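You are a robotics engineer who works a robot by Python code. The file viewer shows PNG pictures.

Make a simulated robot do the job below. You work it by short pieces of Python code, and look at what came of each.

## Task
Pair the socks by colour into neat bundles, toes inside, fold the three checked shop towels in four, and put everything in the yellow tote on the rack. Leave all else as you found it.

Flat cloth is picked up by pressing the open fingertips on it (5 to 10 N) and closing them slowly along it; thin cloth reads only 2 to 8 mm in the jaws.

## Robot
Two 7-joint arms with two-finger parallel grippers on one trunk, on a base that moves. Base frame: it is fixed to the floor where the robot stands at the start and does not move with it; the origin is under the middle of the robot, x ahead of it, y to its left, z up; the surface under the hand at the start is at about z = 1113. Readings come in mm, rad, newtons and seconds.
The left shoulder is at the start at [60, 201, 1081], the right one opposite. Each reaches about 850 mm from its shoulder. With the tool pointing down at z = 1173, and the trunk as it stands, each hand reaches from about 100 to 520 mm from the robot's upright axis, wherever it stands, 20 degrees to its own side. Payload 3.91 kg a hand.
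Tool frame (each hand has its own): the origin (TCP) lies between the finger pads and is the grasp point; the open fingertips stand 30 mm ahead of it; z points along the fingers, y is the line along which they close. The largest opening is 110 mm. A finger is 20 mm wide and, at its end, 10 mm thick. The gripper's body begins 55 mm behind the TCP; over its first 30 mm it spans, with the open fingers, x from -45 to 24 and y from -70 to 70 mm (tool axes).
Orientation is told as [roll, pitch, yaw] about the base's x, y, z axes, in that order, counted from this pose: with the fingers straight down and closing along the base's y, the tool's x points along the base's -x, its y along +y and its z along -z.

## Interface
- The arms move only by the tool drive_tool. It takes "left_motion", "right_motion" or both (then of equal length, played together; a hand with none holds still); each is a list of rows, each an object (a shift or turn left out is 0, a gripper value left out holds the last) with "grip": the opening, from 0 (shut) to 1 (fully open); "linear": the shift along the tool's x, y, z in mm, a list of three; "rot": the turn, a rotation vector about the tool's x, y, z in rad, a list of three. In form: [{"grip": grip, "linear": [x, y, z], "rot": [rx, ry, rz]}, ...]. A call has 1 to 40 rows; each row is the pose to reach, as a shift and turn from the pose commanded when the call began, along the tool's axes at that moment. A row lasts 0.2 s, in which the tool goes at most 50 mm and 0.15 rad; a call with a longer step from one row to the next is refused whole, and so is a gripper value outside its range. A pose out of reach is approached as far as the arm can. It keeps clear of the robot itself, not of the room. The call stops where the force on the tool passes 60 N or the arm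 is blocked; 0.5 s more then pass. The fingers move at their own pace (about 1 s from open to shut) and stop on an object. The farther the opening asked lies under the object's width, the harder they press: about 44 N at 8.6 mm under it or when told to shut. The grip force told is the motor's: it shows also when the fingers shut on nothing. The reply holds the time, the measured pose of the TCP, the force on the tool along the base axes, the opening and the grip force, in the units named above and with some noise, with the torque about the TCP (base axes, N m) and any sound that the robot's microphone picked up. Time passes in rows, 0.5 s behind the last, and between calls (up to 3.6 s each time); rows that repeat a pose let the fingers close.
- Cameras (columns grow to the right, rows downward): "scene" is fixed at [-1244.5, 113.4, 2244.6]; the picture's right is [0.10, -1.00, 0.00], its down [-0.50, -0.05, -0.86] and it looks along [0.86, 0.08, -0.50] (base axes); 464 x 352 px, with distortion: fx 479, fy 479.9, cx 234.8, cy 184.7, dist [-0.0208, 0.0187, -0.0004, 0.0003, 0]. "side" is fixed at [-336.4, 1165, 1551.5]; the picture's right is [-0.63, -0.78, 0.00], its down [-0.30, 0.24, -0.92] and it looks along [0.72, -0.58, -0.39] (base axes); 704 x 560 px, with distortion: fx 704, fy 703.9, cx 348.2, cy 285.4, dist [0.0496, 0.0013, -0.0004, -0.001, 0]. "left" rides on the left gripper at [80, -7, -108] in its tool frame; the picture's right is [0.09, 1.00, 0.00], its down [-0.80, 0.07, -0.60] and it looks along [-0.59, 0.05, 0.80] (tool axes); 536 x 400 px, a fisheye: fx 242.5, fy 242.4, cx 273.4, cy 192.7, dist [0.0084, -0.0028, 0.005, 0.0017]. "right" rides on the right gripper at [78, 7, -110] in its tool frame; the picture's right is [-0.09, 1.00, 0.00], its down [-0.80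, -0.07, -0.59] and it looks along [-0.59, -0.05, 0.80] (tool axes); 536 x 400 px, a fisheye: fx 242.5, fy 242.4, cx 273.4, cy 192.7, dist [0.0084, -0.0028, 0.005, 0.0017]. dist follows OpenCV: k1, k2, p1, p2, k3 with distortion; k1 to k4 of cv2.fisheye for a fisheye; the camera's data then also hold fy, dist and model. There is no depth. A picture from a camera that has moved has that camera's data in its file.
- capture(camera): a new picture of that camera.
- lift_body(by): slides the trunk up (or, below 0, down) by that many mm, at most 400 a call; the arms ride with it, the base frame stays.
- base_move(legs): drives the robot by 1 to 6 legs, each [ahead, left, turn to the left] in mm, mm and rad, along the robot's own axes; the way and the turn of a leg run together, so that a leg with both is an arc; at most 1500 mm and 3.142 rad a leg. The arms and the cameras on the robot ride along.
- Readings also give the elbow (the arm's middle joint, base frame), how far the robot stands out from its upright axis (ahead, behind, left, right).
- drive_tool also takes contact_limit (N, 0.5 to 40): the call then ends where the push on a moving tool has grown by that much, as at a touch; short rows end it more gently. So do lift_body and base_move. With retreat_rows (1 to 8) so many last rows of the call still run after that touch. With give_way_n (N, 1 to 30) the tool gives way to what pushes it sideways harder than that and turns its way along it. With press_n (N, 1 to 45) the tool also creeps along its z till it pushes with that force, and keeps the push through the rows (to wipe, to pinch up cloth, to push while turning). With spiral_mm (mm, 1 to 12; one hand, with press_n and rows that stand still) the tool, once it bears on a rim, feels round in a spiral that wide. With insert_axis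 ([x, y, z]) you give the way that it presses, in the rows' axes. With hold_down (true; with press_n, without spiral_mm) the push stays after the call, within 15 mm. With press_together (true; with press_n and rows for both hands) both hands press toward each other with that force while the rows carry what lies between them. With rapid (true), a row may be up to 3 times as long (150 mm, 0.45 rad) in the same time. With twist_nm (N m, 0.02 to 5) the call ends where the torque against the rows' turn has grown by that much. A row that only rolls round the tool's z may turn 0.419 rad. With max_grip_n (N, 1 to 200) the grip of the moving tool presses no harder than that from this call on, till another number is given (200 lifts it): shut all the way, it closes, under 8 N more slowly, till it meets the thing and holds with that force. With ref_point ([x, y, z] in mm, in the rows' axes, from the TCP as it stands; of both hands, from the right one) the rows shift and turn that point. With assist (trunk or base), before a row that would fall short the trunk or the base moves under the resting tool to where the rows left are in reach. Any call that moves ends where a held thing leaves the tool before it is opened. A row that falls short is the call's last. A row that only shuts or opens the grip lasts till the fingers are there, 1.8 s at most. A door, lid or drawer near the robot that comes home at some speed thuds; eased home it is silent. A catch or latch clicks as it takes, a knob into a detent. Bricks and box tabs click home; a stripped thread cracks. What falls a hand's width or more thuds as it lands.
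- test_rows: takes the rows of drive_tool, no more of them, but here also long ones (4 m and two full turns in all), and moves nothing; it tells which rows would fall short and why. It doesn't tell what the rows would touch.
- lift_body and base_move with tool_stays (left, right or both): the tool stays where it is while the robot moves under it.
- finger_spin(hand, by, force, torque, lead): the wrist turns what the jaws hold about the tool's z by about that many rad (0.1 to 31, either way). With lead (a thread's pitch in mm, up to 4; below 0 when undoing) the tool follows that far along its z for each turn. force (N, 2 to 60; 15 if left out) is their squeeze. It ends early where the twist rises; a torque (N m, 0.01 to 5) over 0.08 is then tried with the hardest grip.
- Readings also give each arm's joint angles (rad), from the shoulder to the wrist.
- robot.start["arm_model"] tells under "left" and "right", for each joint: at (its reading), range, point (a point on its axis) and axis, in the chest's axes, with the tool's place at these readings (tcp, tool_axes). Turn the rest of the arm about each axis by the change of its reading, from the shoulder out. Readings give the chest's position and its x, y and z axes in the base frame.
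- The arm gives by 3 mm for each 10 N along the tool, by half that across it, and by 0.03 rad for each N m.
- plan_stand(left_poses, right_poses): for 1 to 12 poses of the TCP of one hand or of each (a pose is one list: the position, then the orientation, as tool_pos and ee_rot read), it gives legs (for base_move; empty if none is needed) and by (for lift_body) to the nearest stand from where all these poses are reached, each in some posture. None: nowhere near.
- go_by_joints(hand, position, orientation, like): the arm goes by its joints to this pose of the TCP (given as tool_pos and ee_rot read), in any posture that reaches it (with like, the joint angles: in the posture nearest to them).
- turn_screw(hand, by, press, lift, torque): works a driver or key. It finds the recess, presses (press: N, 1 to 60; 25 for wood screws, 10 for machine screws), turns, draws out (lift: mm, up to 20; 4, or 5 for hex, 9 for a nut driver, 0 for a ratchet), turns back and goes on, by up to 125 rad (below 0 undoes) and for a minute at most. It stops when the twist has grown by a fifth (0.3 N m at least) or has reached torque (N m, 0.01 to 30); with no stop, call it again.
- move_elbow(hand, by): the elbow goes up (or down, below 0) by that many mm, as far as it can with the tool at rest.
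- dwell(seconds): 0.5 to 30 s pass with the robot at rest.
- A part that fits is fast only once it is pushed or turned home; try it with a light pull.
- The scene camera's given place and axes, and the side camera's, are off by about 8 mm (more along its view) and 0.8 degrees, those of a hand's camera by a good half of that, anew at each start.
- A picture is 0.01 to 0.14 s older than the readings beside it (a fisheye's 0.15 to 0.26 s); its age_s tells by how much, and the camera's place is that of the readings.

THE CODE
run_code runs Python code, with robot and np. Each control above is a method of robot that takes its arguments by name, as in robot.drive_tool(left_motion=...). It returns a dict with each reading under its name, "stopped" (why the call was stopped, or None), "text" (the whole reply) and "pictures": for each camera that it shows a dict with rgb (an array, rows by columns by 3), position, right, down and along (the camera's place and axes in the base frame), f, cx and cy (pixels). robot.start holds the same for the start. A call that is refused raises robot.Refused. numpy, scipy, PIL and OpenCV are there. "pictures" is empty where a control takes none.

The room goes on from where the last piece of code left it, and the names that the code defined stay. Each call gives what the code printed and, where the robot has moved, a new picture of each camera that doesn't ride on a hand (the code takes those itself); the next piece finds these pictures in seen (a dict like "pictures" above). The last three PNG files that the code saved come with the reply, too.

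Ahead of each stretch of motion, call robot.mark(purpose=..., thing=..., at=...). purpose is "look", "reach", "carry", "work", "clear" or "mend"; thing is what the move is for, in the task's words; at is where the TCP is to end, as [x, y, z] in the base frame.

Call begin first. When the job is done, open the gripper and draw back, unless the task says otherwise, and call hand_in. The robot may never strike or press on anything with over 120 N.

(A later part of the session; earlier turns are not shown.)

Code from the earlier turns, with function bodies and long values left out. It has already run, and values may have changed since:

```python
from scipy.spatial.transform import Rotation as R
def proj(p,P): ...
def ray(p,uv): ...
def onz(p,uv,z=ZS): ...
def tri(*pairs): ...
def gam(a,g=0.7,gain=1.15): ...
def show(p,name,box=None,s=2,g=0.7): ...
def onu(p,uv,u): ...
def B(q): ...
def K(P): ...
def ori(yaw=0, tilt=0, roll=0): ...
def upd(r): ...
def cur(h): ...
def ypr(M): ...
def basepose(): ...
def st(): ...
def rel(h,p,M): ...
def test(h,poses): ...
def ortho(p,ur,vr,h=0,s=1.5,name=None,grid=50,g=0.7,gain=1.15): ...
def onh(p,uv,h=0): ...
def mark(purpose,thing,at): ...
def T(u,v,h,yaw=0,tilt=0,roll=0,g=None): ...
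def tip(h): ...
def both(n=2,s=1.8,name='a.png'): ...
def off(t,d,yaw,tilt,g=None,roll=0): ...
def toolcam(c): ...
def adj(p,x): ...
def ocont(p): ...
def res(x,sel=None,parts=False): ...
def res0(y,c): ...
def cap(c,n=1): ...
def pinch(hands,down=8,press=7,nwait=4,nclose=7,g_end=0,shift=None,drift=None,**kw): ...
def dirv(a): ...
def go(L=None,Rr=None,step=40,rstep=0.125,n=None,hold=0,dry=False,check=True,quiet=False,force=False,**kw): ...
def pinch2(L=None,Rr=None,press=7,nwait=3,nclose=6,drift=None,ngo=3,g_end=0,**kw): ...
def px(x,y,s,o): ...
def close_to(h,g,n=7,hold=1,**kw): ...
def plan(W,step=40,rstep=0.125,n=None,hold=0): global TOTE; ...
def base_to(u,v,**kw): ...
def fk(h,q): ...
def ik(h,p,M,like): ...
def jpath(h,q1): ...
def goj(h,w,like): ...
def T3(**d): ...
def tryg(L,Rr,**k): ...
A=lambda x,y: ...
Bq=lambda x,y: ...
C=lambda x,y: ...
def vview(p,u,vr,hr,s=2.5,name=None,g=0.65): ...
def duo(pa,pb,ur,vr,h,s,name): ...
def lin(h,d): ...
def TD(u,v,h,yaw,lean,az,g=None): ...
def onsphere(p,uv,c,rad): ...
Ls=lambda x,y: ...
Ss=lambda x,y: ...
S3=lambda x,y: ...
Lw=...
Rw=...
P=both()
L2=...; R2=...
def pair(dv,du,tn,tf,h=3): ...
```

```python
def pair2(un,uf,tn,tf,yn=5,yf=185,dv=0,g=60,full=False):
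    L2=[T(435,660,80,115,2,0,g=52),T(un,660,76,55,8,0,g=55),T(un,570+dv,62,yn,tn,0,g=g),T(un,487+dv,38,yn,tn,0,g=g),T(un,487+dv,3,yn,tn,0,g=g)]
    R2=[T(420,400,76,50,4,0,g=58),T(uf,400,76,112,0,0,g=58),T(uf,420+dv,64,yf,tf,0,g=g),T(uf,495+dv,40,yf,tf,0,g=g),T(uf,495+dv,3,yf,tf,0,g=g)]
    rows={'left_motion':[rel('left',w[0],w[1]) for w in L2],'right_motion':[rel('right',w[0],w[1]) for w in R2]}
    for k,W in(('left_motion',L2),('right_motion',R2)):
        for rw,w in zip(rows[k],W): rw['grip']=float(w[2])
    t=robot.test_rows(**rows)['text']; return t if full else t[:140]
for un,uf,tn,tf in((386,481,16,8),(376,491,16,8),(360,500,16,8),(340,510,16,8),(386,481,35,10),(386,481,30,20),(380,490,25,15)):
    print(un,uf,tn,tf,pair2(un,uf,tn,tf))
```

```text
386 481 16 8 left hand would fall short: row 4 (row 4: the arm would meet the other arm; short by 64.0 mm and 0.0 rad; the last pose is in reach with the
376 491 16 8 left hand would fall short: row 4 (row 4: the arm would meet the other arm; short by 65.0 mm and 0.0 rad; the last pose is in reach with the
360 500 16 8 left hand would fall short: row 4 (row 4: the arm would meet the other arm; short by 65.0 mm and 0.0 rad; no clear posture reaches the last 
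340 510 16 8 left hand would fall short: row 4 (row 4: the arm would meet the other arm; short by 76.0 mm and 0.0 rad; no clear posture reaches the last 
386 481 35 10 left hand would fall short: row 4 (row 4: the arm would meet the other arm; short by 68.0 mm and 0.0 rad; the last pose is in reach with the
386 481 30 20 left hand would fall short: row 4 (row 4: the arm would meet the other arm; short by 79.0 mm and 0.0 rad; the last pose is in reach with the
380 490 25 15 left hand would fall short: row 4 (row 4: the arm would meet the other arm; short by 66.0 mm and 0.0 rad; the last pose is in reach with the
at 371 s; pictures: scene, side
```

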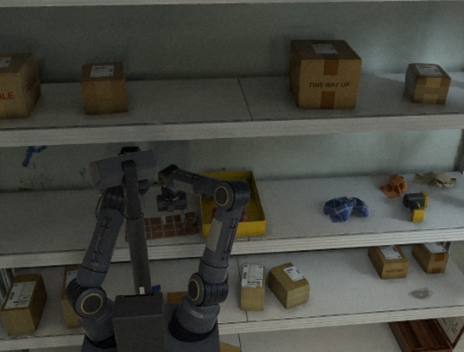

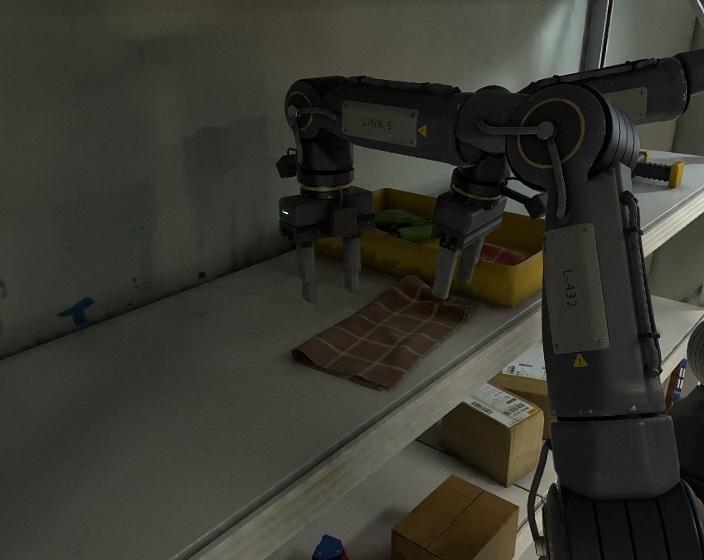

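```python
def pair3(un,uf,tn,tf,yn=5,yf=185,dv=0,g=60,h=20,nl=14):
    R2=[T(420,400,76,50,4,0,g=58),T(uf,400,76,112,0,0,g=58),T(uf,420,64,yf,tf,0,g=g),T(uf,495+dv*0.5,64,yf,tf,0,g=g),T(uf,495+dv,h,yf,tf,0,g=g)]
    L2=[T(435,700+dv,80,115,2,0,g=52),T(un,720+dv,76,55,8,0,g=55),T(un,720+dv,62,yn,tn,0,g=g),T(un,720+dv,62,yn,tn,0,g=g),T(un,720+dv,h,yn,tn,0,g=g)]
    for i in range(1,nl+1):
        L2.append(T(un,720+dv+(487-720)*i/nl,h,yn,tn,0,g=g)); R2.append(R2[-1])
    rows={'left_motion':[rel('left',w[0],w[1]) for w in L2],'right_motion':[rel('right',w[0],w[1]) for w in R2]}
    for k,W in(('left_motion',L2),('right_motion',R2)):
        for rw,w in zip(rows[k],W): rw['grip']=float(w[2])
    return robot.test_rows(**rows)['text'][:150]
for dv in(0,130):
  for un,uf,tn,tf in((386,481,16,8),(376,491,16,8),(360,500,16,8),(386,481,35,10),(386,481,30,20),(380,490,25,15)):
    print(dv,un,uf,tn,tf,pair3(un-30*(dv>0),uf-30*(dv>0),tn,tf,dv=dv))
```

```text
0 386 481 16 8 left hand would fall short: row 13, 14, 15, 16, 17, 18, 19 (row 13: the arm would meet the other arm; short by 17.0 mm and 0.0 rad; the last pose is i
0 376 491 16 8 left hand would fall short: row 12, 13, 14, 15, 16, 17, 18, 19 (row 12: the arm would meet the other arm; short by 3.0 mm and 0.0 rad; no clear postur
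0 360 500 16 8 left hand would fall short: row 12, 13, 14, 15, 16, 17, 18, 19 (row 12: the arm would meet the other arm; short by 6.0 mm and 0.0 rad; no clear postur
0 386 481 35 10 left hand would fall short: row 10, 11, 12, 13, 14, 15, 16, 17, 18, 19 (row 10: the arm would meet the other arm; short by 3.0 mm and 0.0 rad; the las
0 386 481 30 20 left hand would fall short: row 12, 13 (row 12: the arm would meet the other arm; short by 17.0 mm and 0.0 rad; the last pose is in reach with the tru
0 380 490 25 15 left hand would fall short: row 12, 13, 14, 15, 16, 17, 18, 19 (row 12: the arm would meet the other arm; short by 13.0 mm and 0.0 rad; the last pose 
130 386 481 16 8 left hand would fall short: row 16, 17 (row 16: the arm would meet the other arm; short by 9.0 mm and 0.0 rad; another posture of the arm reaches the 
130 376 491 16 8 left hand would fall short: row 16, 17 (row 16: the arm would meet the other arm; short by 15.0 mm and 0.0 rad; another posture of the arm reaches the
130 360 500 16 8 left hand would fall short: row 16, 17 (row 16: the arm would meet the other arm; short by 8.0 mm and 0.0 rad; another posture of the arm reaches the 
130 386 481 35 10 left hand would fall short: row 16, 17 (row 16: the arm would meet the other arm; short by 9.0 mm and 0.0 rad; another posture of the arm reaches the 
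130 386 481 30 20 left hand would fall short: row 18, 19 (row 18: the arm would meet the other arm; short by 17.0 mm and 0.0 rad; another posture of the arm reaches the
130 380 490 25 15 left hand would fall short: row 18, 19 (row 18: the arm would meet the other arm; short by 16.0 mm and 0.0 rad; another posture of the arm reaches the
at 371 s; pictures: scene, side
```

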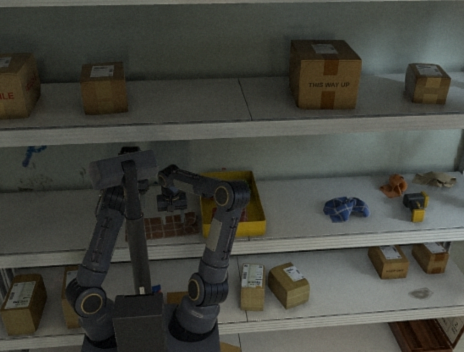

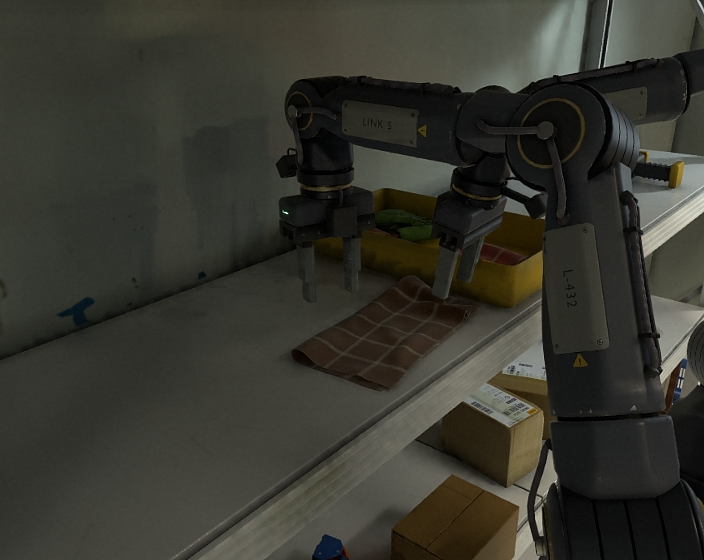

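```python
_plan_old=plan
def plan(W,step=40,rstep=0.125,n=None,hold=0):
    out=_plan_old(W,step,rstep,n,hold); plan.warn=_plan_old.warn if hasattr(_plan_old,'warn') else plan.warn
    for k,rows in out.items():
        prev=np.zeros(3)
        for i,rw in enumerate(rows):
            q=np.array(rw['rot']); a=np.linalg.norm(q)
            if a>2:
                q2=q*(a-2*np.pi)/a
                if np.linalg.norm(q2-prev)<np.linalg.norm(q-prev): q=q2
            rows[i]=dict(rw,rot=[float(x) for x in q]); prev=q
    return out
plan.warn=[]
for tn,tf in((16,8),(14,12),(20,10)):
    L2=[T(435,635,80,115,2,0,g=52),T(392,625,76,55,8,0,g=55),T(378,550,62,14,tn*0.9,0,g=58),T(384,487,38,5,tn,0,g=60)]
    R2=[T(420,412,76,50,4,0,g=58),T(472,412,76,112,0,0,g=58),T(494,450,64,165,tf*0.7,0,g=60),T(483,495,40,185,tf,0,g=60)]
    print(tn,tf,tryg(L2+[T(386,487,3,5,tn,0,g=60)],R2+[T(481,495,3,185,tf,0,g=60)],rstep=0.145),plan.warn)
```

```text
16 8 OK []
14 12 OK []
20 10 OK []
at 371 s; pictures: scene, side
```

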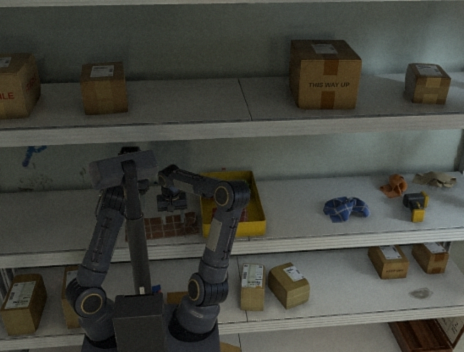

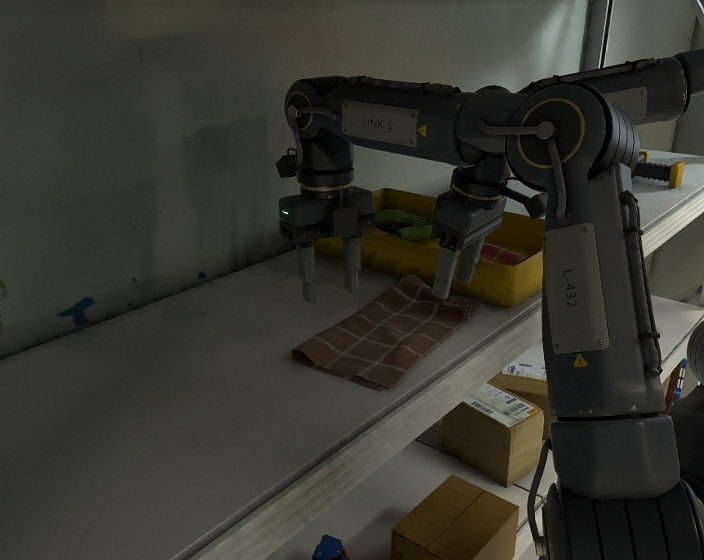

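```python
del _plan_old.warn
tn,tf=16,8
L2=[T(435,635,80,115,2,0,g=52),T(392,625,76,55,8,0,g=55),T(378,550,62,14,tn*0.9,0,g=58),T(385,487,34,5,tn,0,g=60)]
R2=[T(420,412,76,50,4,0,g=58),T(472,412,76,112,0,0,g=58),T(494,450,64,165,tf*0.7,0,g=60),T(482,495,36,185,tf,0,g=60)]
mark('reach','brown checked towel',(432,491,33))
r=go(L2,R2,rstep=0.145)
P=both()
duo(P['left'],P['right'],(320,540),(360,620),3,3.5,'b.png')
```

```text
left tcp [376.2 486.1  62.1] ytr [ 4.1 15.9  0.3] gap 60.1 gf 0.1 F [-0.2  0.2  0. ] elbow [ 91. 675. 353.] q [-1.2   0.54 -0.53  1.63 -0.23  1.08  0.87]
right tcp [487.  496.   65.4] ytr [-1.737e+02  8.000e+00  1.000e-01] gap 59.5 gf 0.0 F [-1.1 -0.9  2.4] elbow [277. 297. 251.] q [-0.2   0.86  0.6   1.   -0.64  1.74 -2.53]
base [-3.56560e+01  5.28488e+02 -2.00000e-03] t 377.0 trunk [-583.0, 7.0] stopped None
at 377 s; pictures: scene, side, a.png, b.png
```

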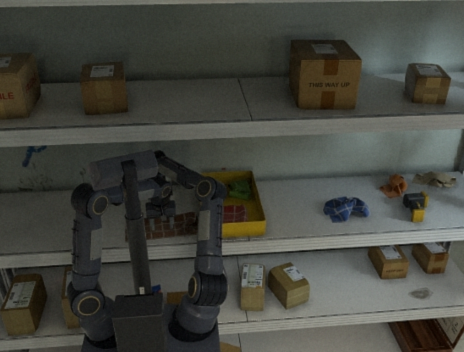

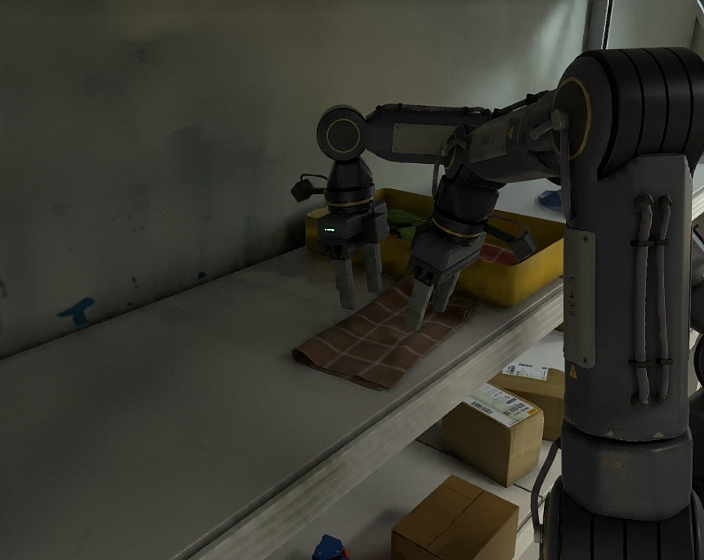

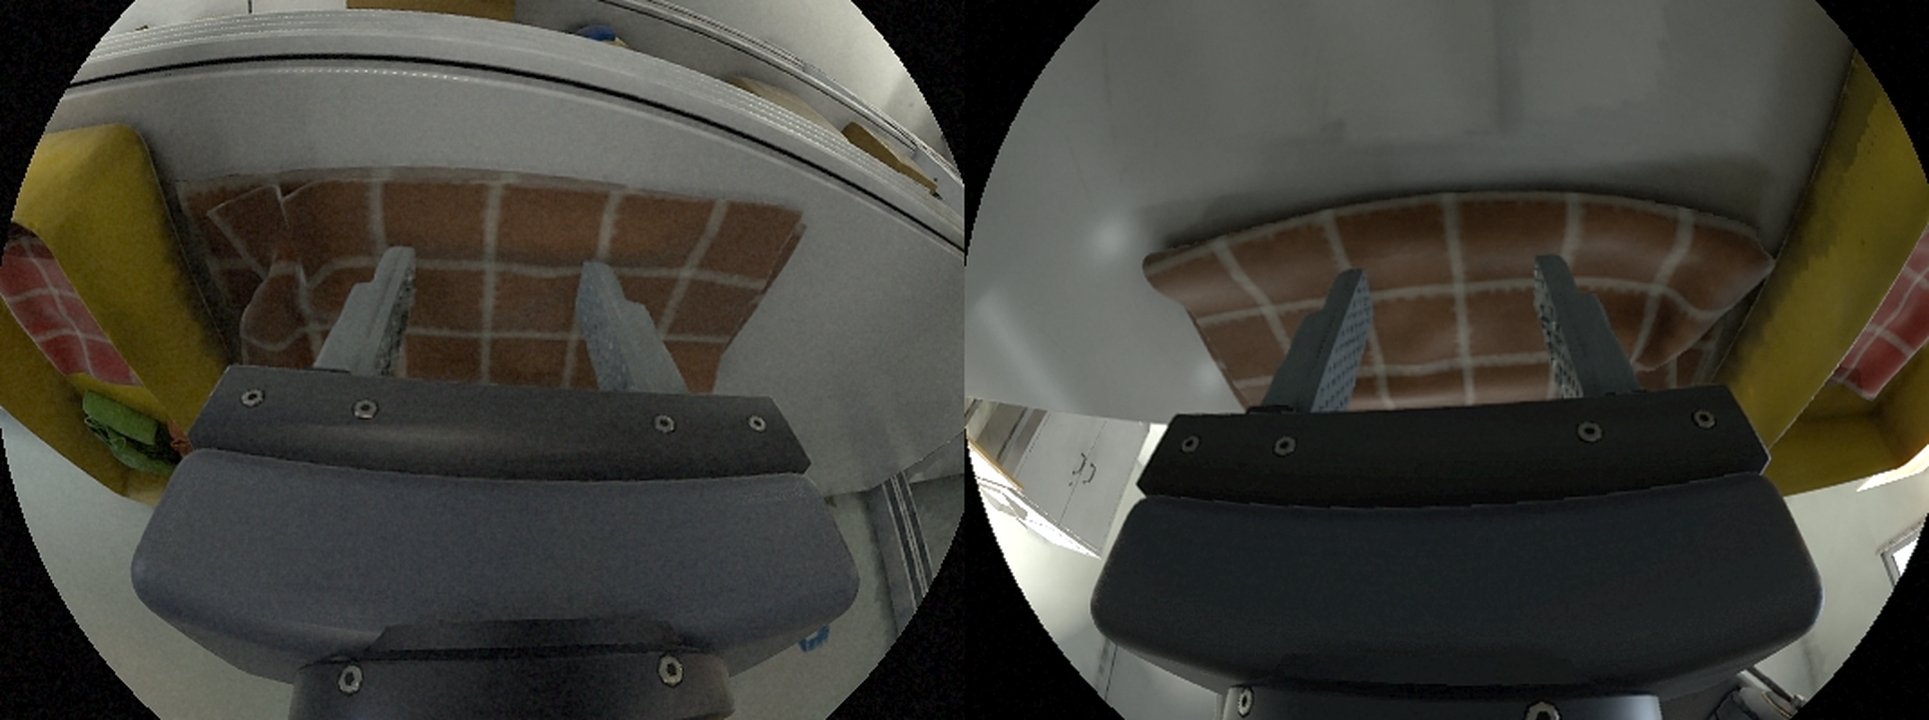

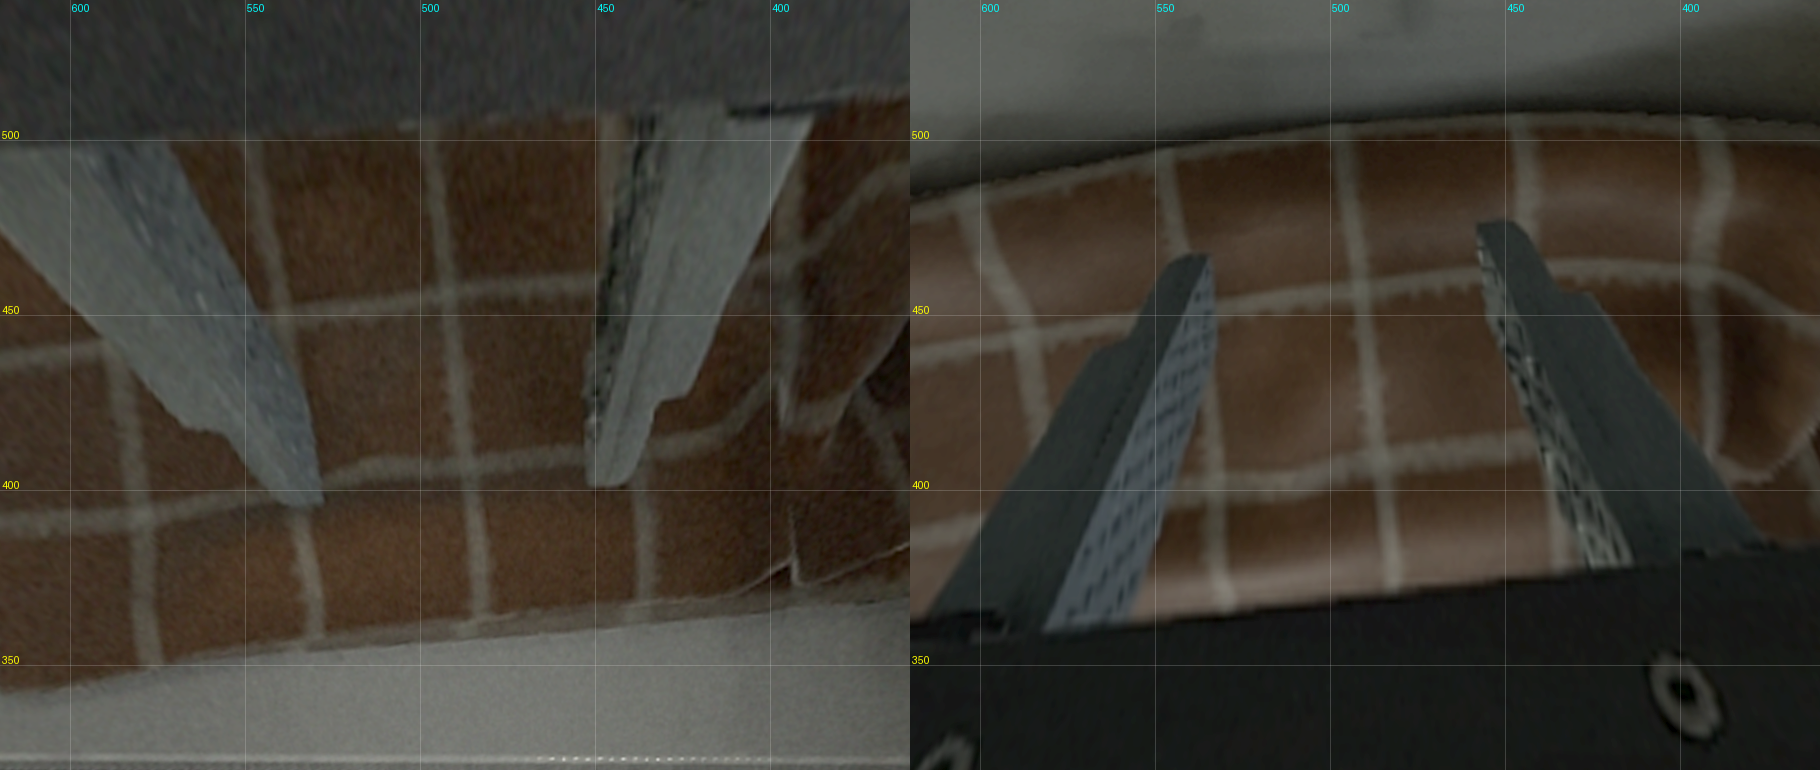

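```python
r=pinch2(L=T(386,486,5,5,16,0,g=60),Rr=T(481,494.5,4,185,8,0,g=60),press=10.3,ngo=3,nwait=5,nclose=7)
P=both()
```

```text
left tcp [379.3 485.6  33. ] ytr [ 5.1 16.6 -0.6] gap 3.4 gf 44.3 F [ 1.4 -0.5 11.5] elbow [ 98. 666. 351.] q [-1.18  0.57 -0.53  1.69 -0.23  0.97  0.9 ]
right tcp [483.7 494.8  32.6] ytr [-175.1    7.9   -0.3] gap 4.2 gf 13.0 F [-2.9 -0.2 10.7] elbow [279. 287. 247.] q [-0.16  0.86  0.59  1.1  -0.63  1.64 -2.49]
base [-3.56560e+01  5.28488e+02 -2.00000e-03] t 387.2 trunk [-583.0, 7.0] stopped None
tips {'left_motion': array([387.9, 486.1,   4.3]), 'right_motion': array([479.5, 494.6,   2.9])}
at 387 s; pictures: scene, side, a.png
```

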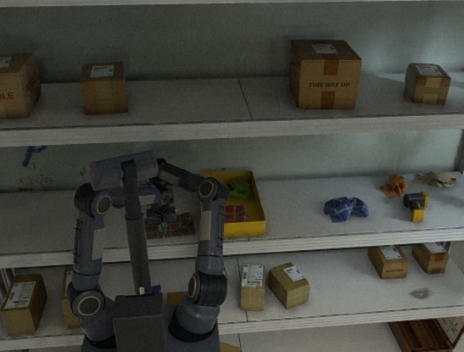

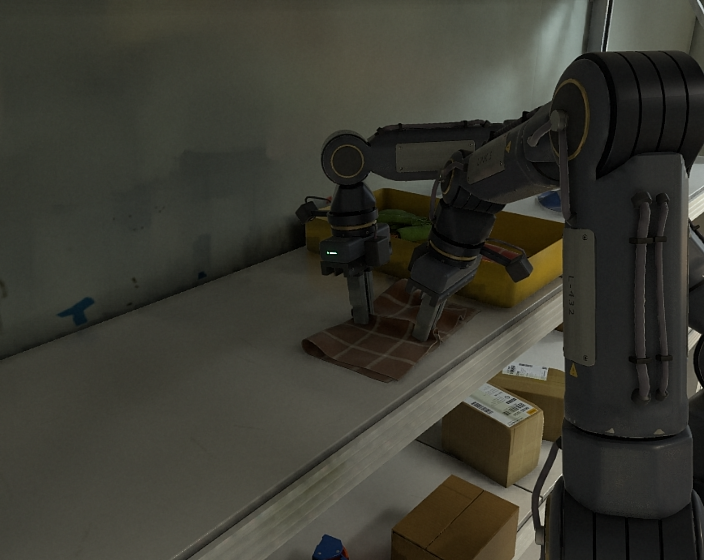

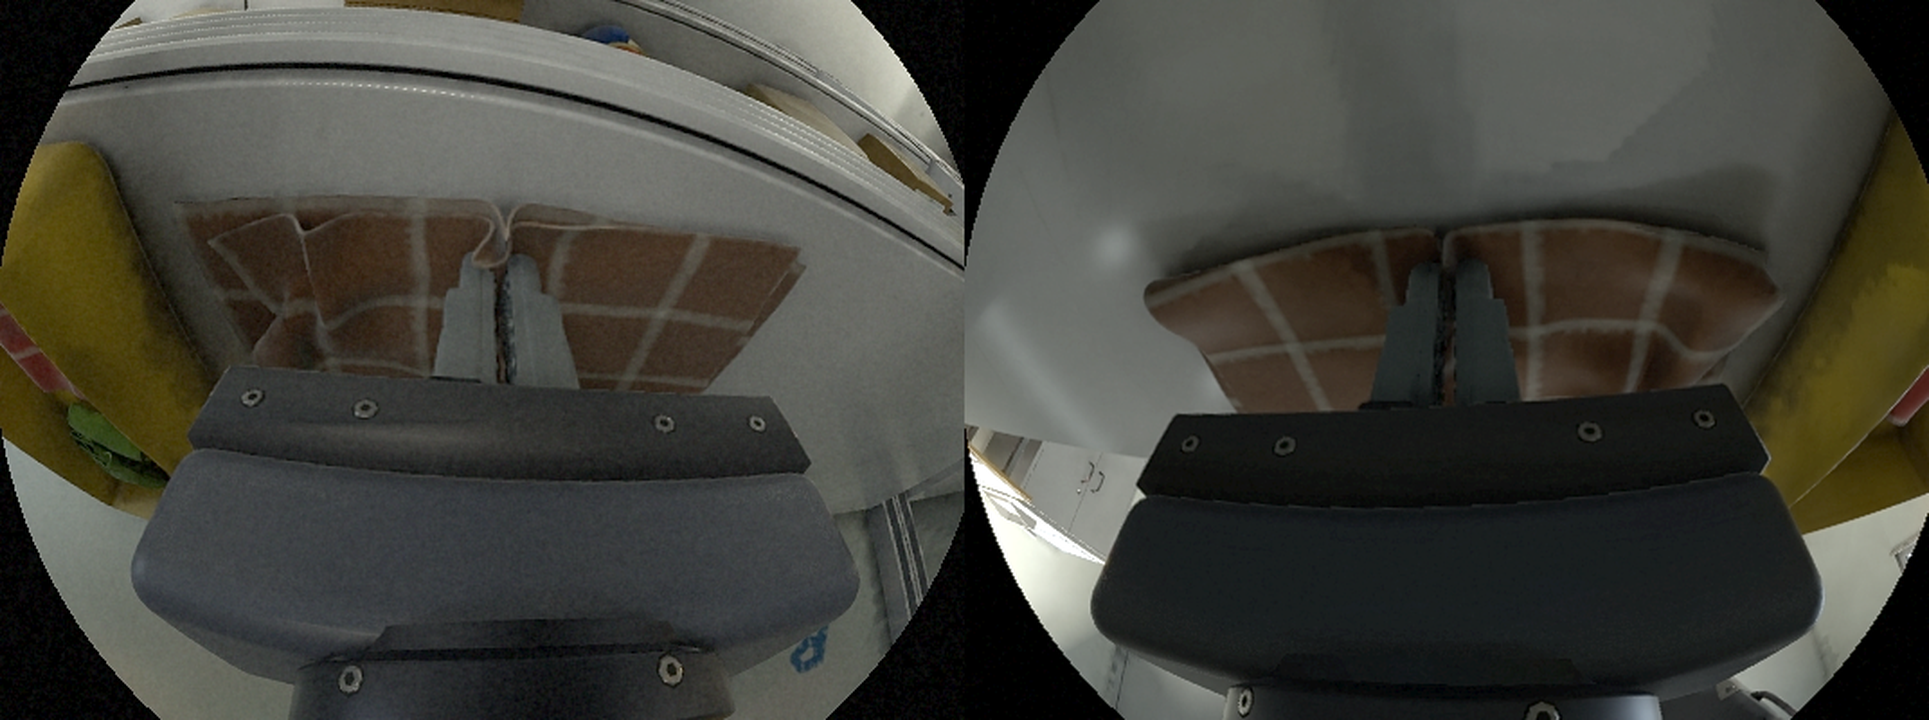

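```python
def pairpose(m,dpsi=0,rho=0,g=None,ref=None):
    """rigid move of both hands: midpoint of tips to m, yaw change dpsi, roll rho (>0: fingers toward +v)"""
    (pl_,Ml),(pr_,Mr)=ref or (cur('left'),cur('right'))
    tl,tr=pl_+30*Ml[:,2],pr_+30*Mr[:,2]; m0=(tl+tr)/2; ax=tr-tl; ax[2]=0; ax/=np.linalg.norm(ax)
    if ax[0]<0: ax=-ax
    Q=R.from_euler('z',dpsi,degrees=True).as_matrix()@R.from_rotvec(ax*np.radians(rho)).as_matrix()
    gg=None if g is None else g/110.
    return (np.array(m)+Q@(pl_-m0),Q@Ml,gg),(np.array(m)+Q@(pr_-m0),Q@Mr,gg)
def pairpath(specs,ref=None):
    P=[pairpose(*s,ref=ref) for s in specs]; return [a for a,b in P],[b for a,b in P]
REF=(cur('left'),cur('right'))
lift=[((434,490,45),0,0),((440,490,100),-3,0),((456,485,140),-8,0)]
print(tryg(*pairpath(lift)))
for dv in(-38,-70,-100,-130):
    v=528+dv
    print(dv,tryg(*pairpath(lift+[((458,v+70,125),-10,0),((458,v+35,90),-10,10),((458,v,45),-10,15)])))
```

```text
left hand would fall short: row 6 (row 6: the arm would meet the other arm; short by 8.0 mm and 0.017 rad; the last pose is in rea
-38 right hand would fall short: row 5, 6, 7 (row 5: joint 6 at its end (1 is at the shoulder); short by 6.0 mm and 0.017 rad; another
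-70 right hand would fall short: row 5, 6 (row 5: joint 6 at its end (1 is at the shoulder); short by 6.0 mm and 0.017 rad; another po
-100 right hand would fall short: row 5 (row 5: joint 6 at its end (1 is at the shoulder); short by 5.0 mm and 0.017 rad; another postu
-130 left hand would fall short: row 8, 9, 10 (row 8: the arm would meet the other arm; short by 14.0 mm and 0.035 rad; no clear postur
at 387 s; pictures: scene, side
```

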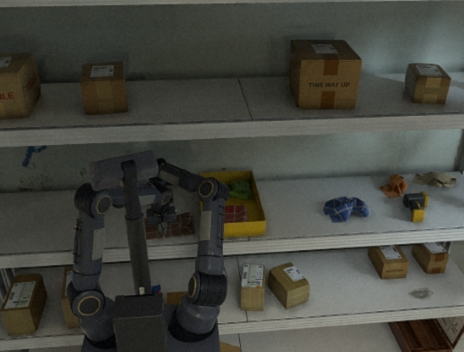

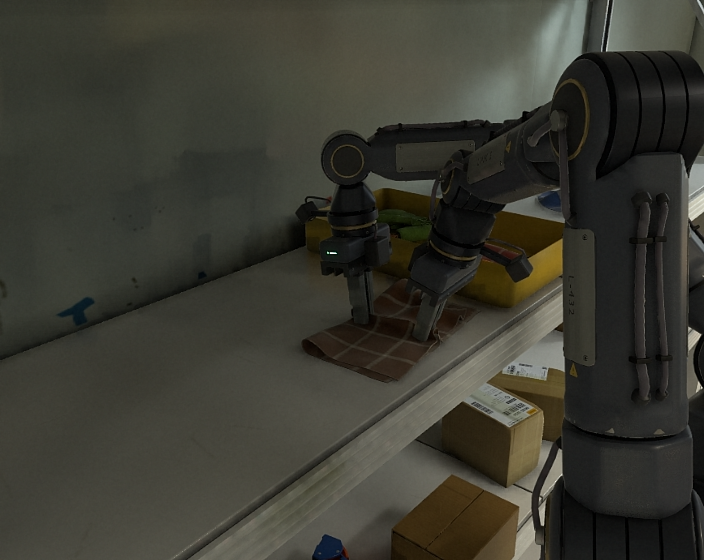

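```python
def pp(mu,mv,h,psi,tn,tf,rho=0,g=None,sp=92):
    e=np.array([np.cos(np.radians(psi)),np.sin(np.radians(psi))])*sp/2
    return T(mu-e[0],mv-e[1],h+1,psi,tn,rho,g),T(mu+e[0],mv+e[1],h,psi+180,tf,-rho,g)
def ppath(specs): 
    P=[pp(*s) for s in specs]; return [a for a,b in P],[b for a,b in P]
for tn,tf,psi in((20,3,3),(22,0,0),(22,2,-4),(20,4,0)):
    lift=[(434,490,45,5,17,7),(433,490,100,(5+psi)/2,(17+tn)/2,(7+tf)/2),(432,490,138,psi,tn,tf)]
    print(tn,tf,psi,tryg(*ppath(lift)))
    for dv in(-38,-80,-120):
        v=528+dv
        print('   ',dv,tryg(*ppath(lift+[(430,v+75,125,psi,tn,tf,3),(430,v+35,90,psi,tn,tf,10),(430,v,45,psi,tn,tf,15)])))
```

```text
20 3 3 OK
    -38 OK
    -80 OK
    -120 OK
22 0 0 OK
    -38 OK
    -80 OK
    -120 OK
22 2 -4 OK
    -38 OK
    -80 OK
    -120 OK
20 4 0 OK
    -38 OK
    -80 OK
    -120 OK
at 387 s; pictures: scene, side
```

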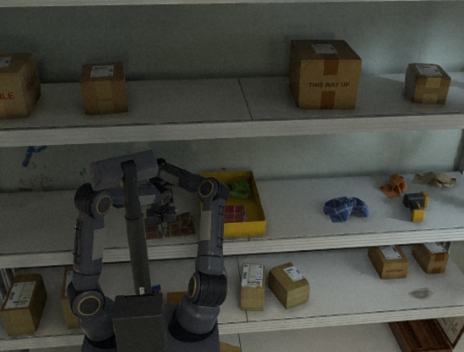

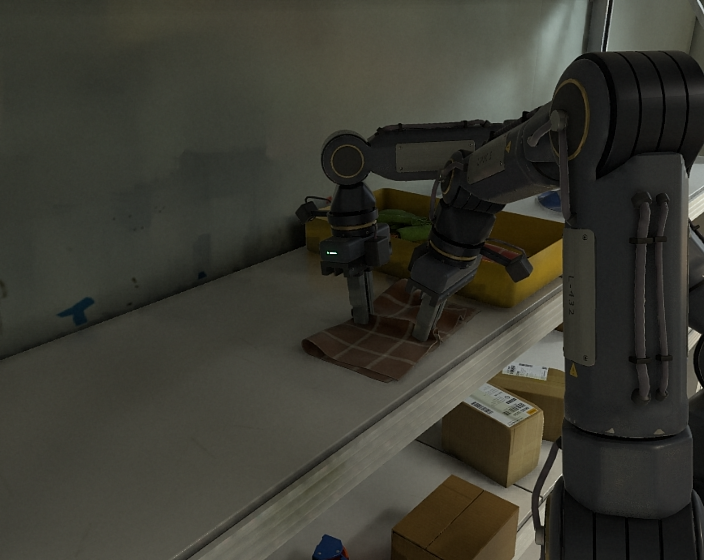

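```python
def pp(mu,mv,h,psi,dt,rho=0,g=None,sp=92):
    """pair pose: dt = rigid lean toward the robot (deg) added to the pinch tilts"""
    e=np.array([np.cos(np.radians(psi)),np.sin(np.radians(psi))])*sp/2; dz=sp/2*np.sin(np.radians(dt))
    return T(mu-e[0],mv-e[1],h+0.7-dz,psi,TN+dt,rho,g),T(mu+e[0],mv+e[1],h-0.7+dz,psi+180,TF-dt,-rho,g)
TN,TF=16.3,8
lift=[(434,490,45,5,1),(433,490,100,2,2.5),(432,490,136,-3,4.5)]
print(tryg(*ppath(lift)))
mark('work','brown checked towel',(432,490,166))
r=go(*ppath(lift),step=22)
```

```text
OK
left tcp [376.1 492.2 158.5] ytr [-2.8 20.4  0.2] gap 3.4 gf 44.1 F [ 2.  -0.  -0.3] elbow [ 75. 709. 360.] q [-1.23  0.43 -0.5   1.46 -0.3   1.28  0.75]
right tcp [480.  488.1 166.1] ytr [176.9   3.6   0.3] gap 3.9 gf 12.0 F [-2.9 -0.6  2. ] elbow [252. 310. 277.] q [-0.31  0.78  0.57  0.78 -0.63  1.93 -2.43]
base [-3.56560e+01  5.28488e+02 -2.00000e-03] t 389.3 trunk [-583.0, 7.0] stopped None
at 389 s; pictures: scene, side
```

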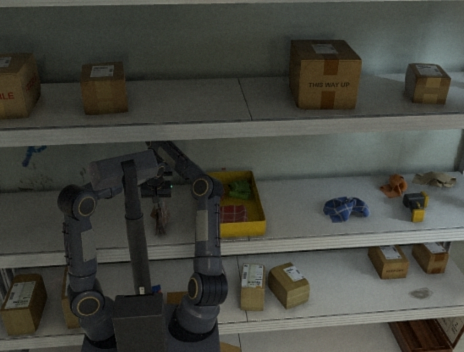

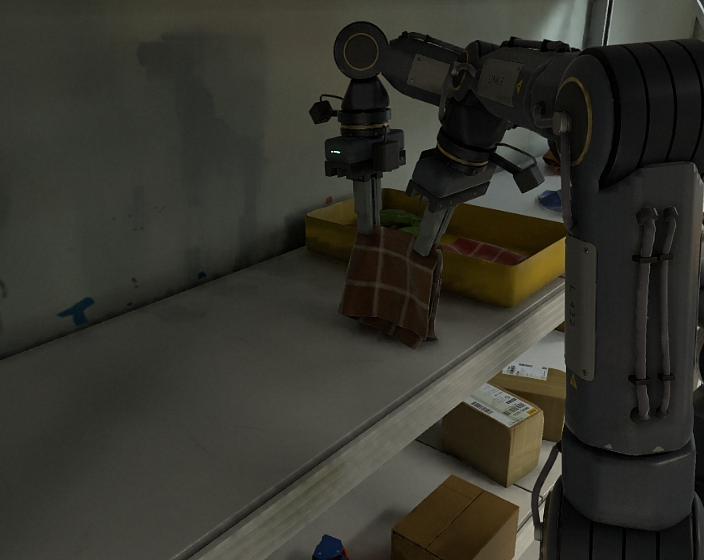

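```python
P=both(); ps=cap('side',3); show(ps,'b.png',(280,160,520,400),5,g=0.55)
```

```text
at 391 s; pictures: a.png, b.png
```

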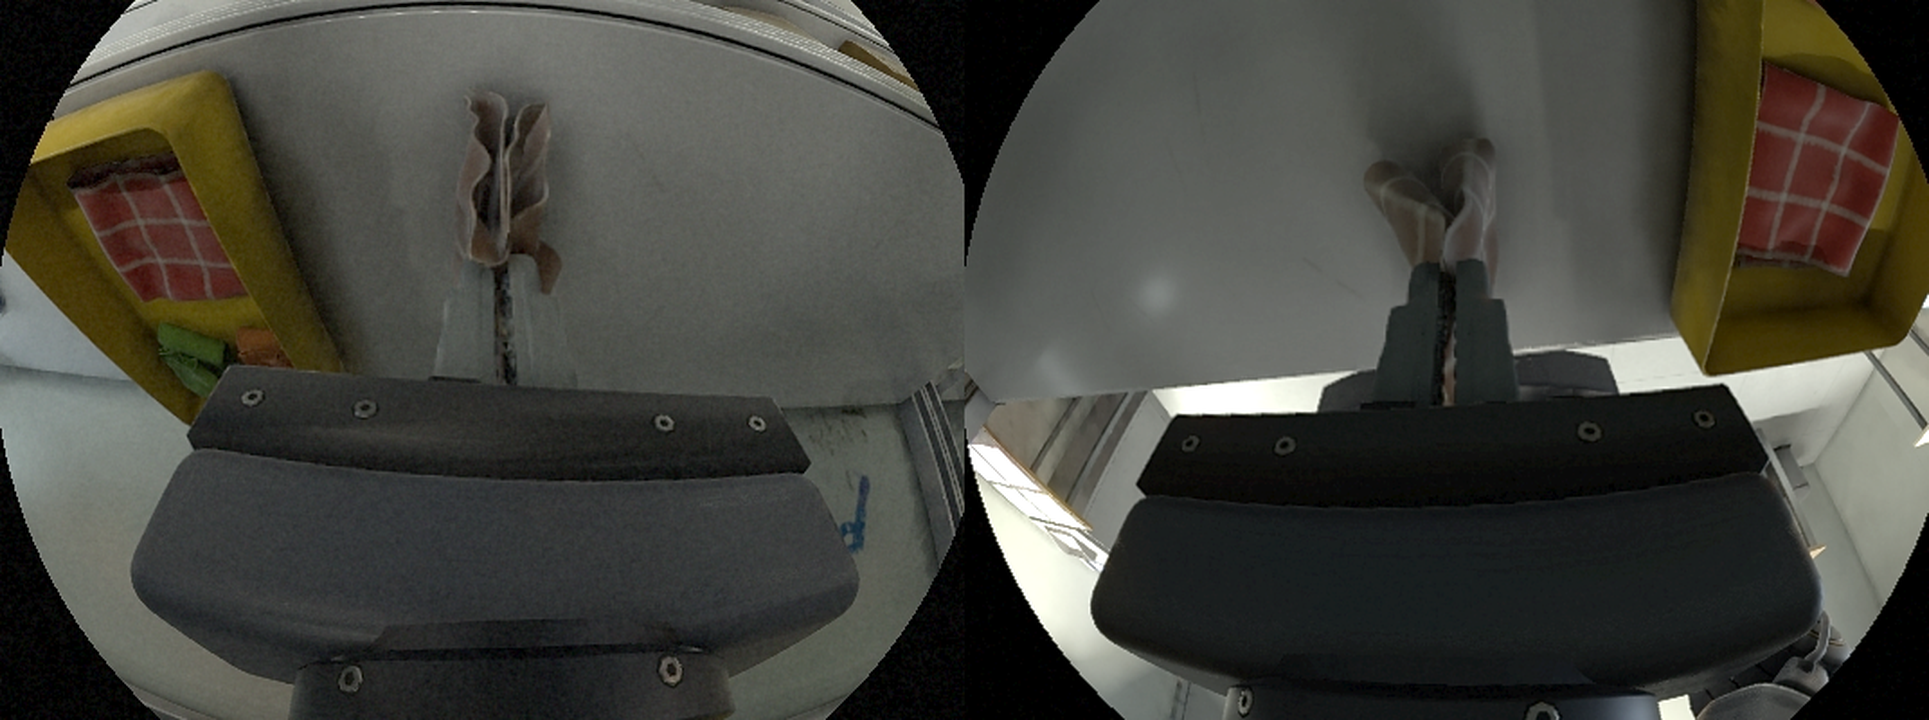

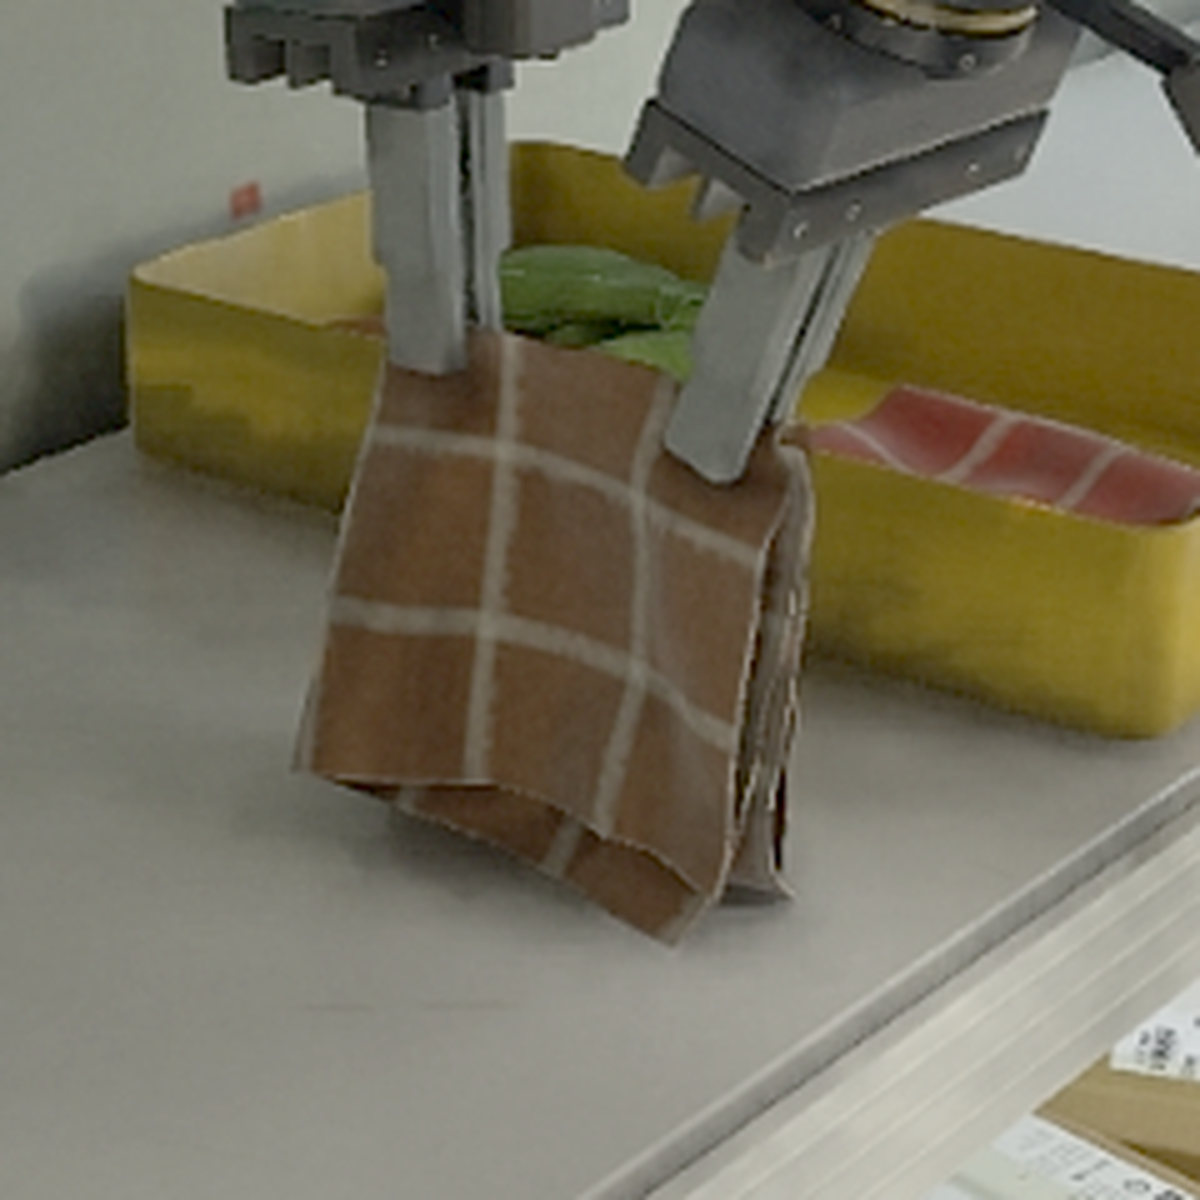

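```python
mark('carry','brown checked towel',(460,150,75))
u0,v0,_=basepose(); r=base_to(u0+28,v0-250); st(); print(tip('left'),tip('right'))
P=both(); ps=cap('side',3); show(ps,'b.png',(340,120,600,320),5,g=0.55)
```

```text
base [-5.36400e+00  2.86227e+02 -4.00000e-03] None
left tcp [404.1 249.1 157.8] ytr [-3.1 20.4  0.4] gap 3.4 gf 44.2 F [ 1.8 -0.1 -0.3] elbow [103. 466. 360.] q [-1.23  0.43 -0.5   1.46 -0.3   1.28  0.74]
right tcp [507.8 244.8 165.8] ytr [177.    3.6   0.2] gap 3.9 gf 12.0 F [-2.8 -0.8  2.1] elbow [280.  67. 277.] q [-0.31  0.78  0.57  0.78 -0.63  1.93 -2.43]
base [-5.36400e+00  2.86227e+02 -4.00000e-03] t 393.2 trunk [-583.0, 7.0] stopped None
[414.56476149 248.77711495 129.68173602] [505.90039358 244.79224657 135.85965004]
at 394 s; pictures: scene, side, a.png, b.png
```

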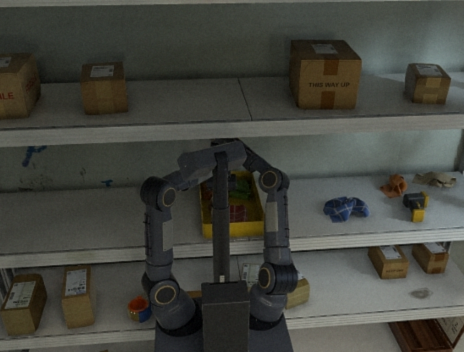

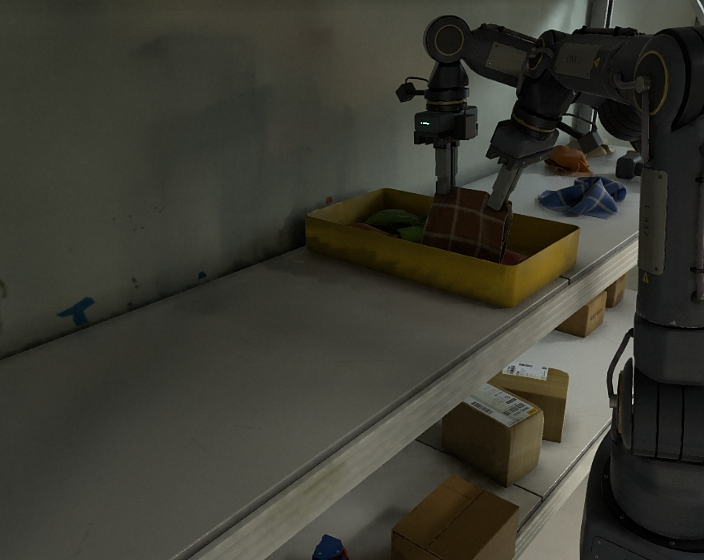

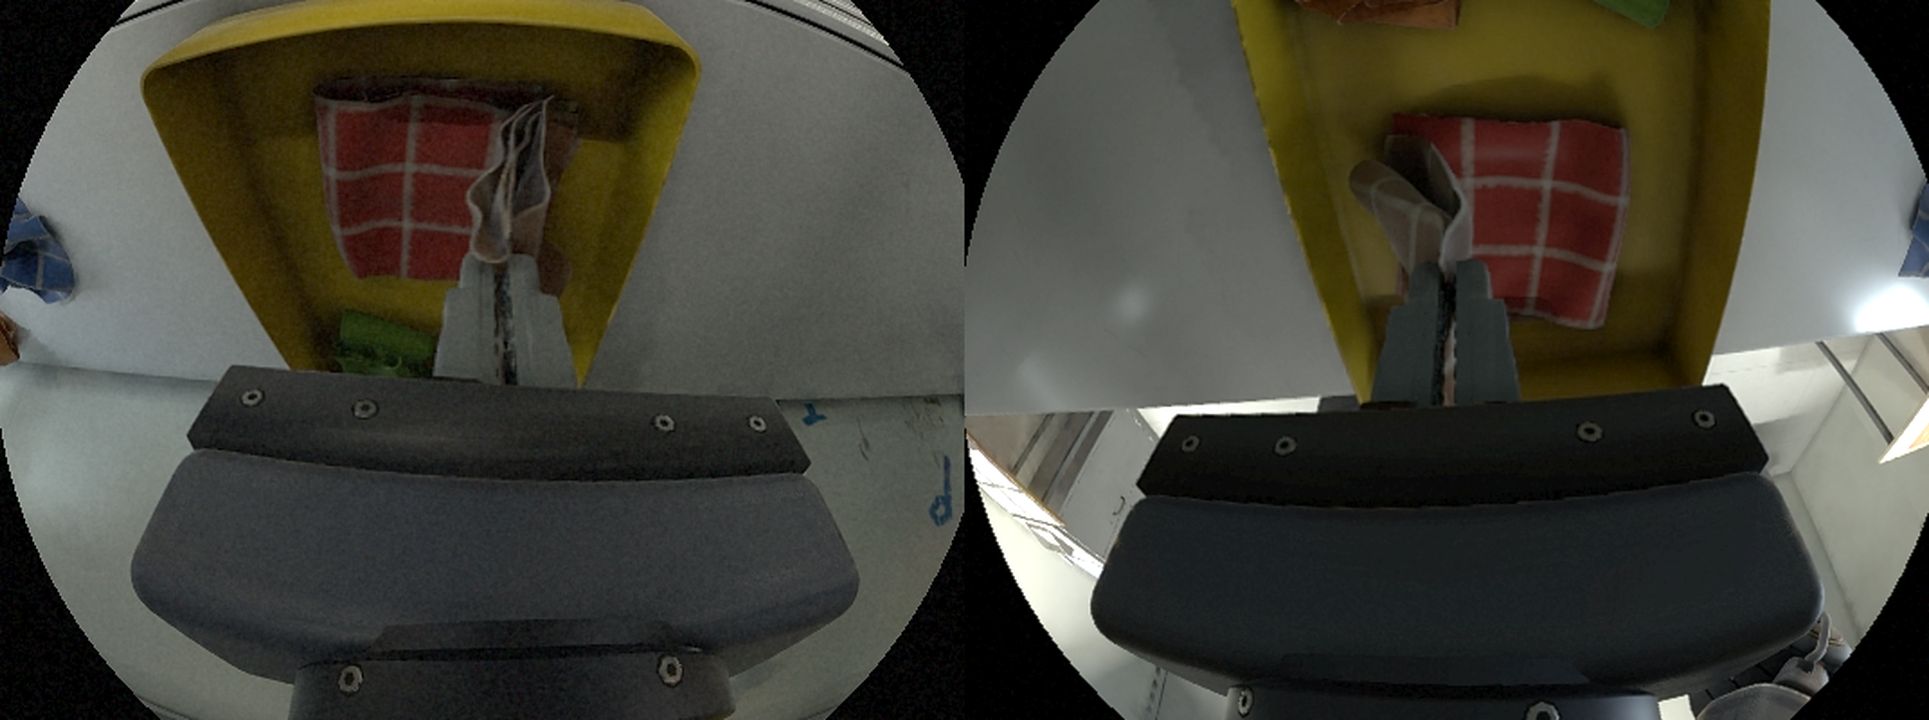

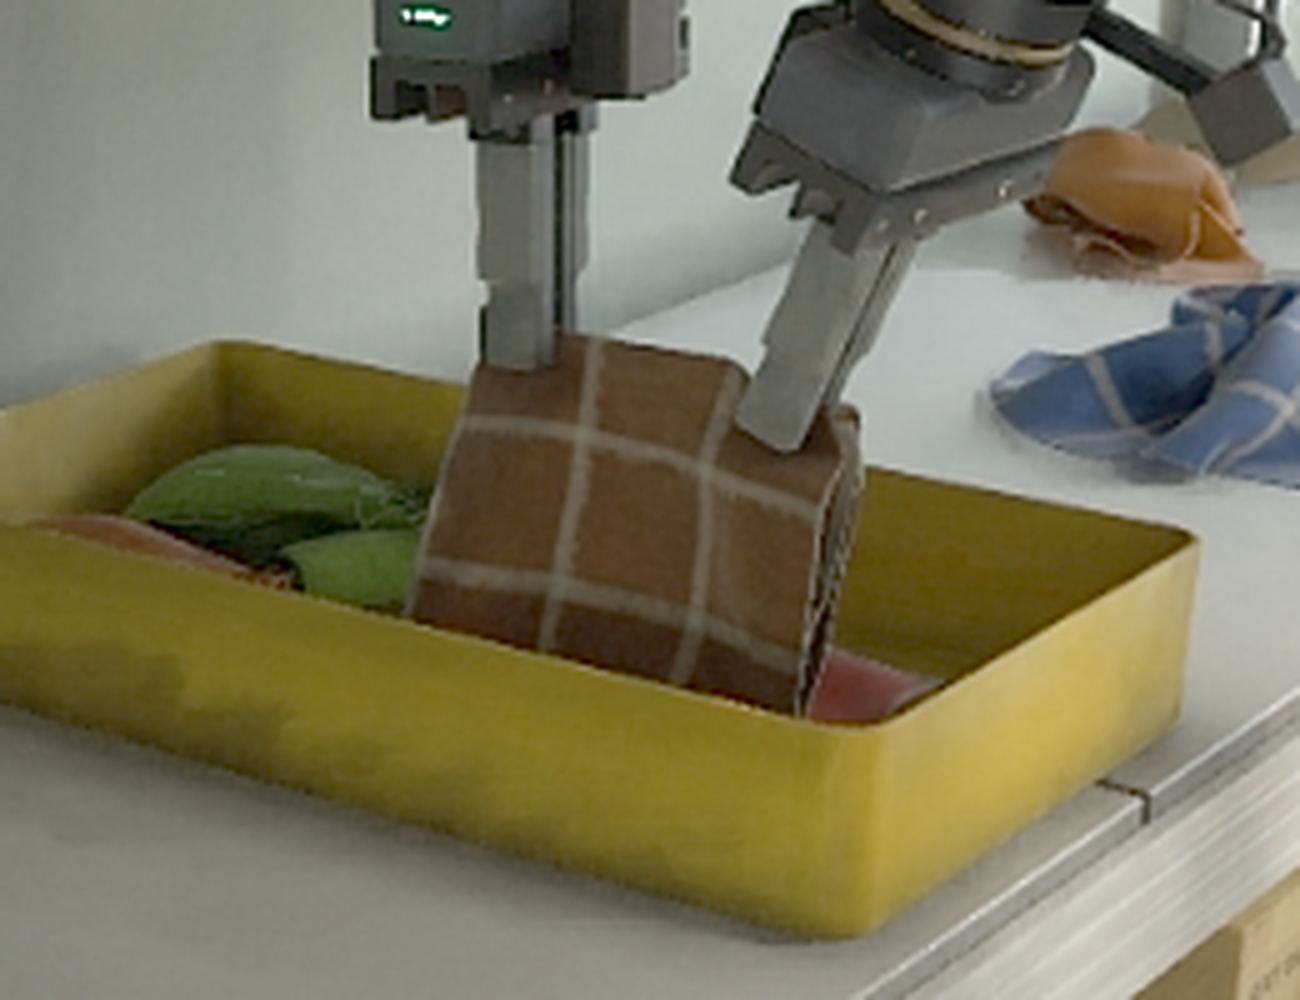

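```python
st()
P=both()
print(basepose())
```

```text
left tcp [404.1 249.1 157.8] ytr [-3.1 20.4  0.4] gap 3.4 gf 44.2 F [ 1.8 -0.1 -0.3] elbow [103. 466. 360.] q [-1.23  0.43 -0.5   1.46 -0.3   1.28  0.74]
right tcp [507.8 244.8 165.8] ytr [177.    3.6   0.2] gap 3.9 gf 12.0 F [-2.8 -0.8  2.1] elbow [280.  67. 277.] q [-0.31  0.78  0.57  0.78 -0.63  1.93 -2.43]
base [-5.36400e+00  2.86227e+02 -4.00000e-03] t 393.2 trunk [-583.0, 7.0] stopped None
(np.float64(-5.364036892188683), np.float64(286.2266009793975), np.float64(-0.004312174865316737))
at 394 s; pictures: a.png
```

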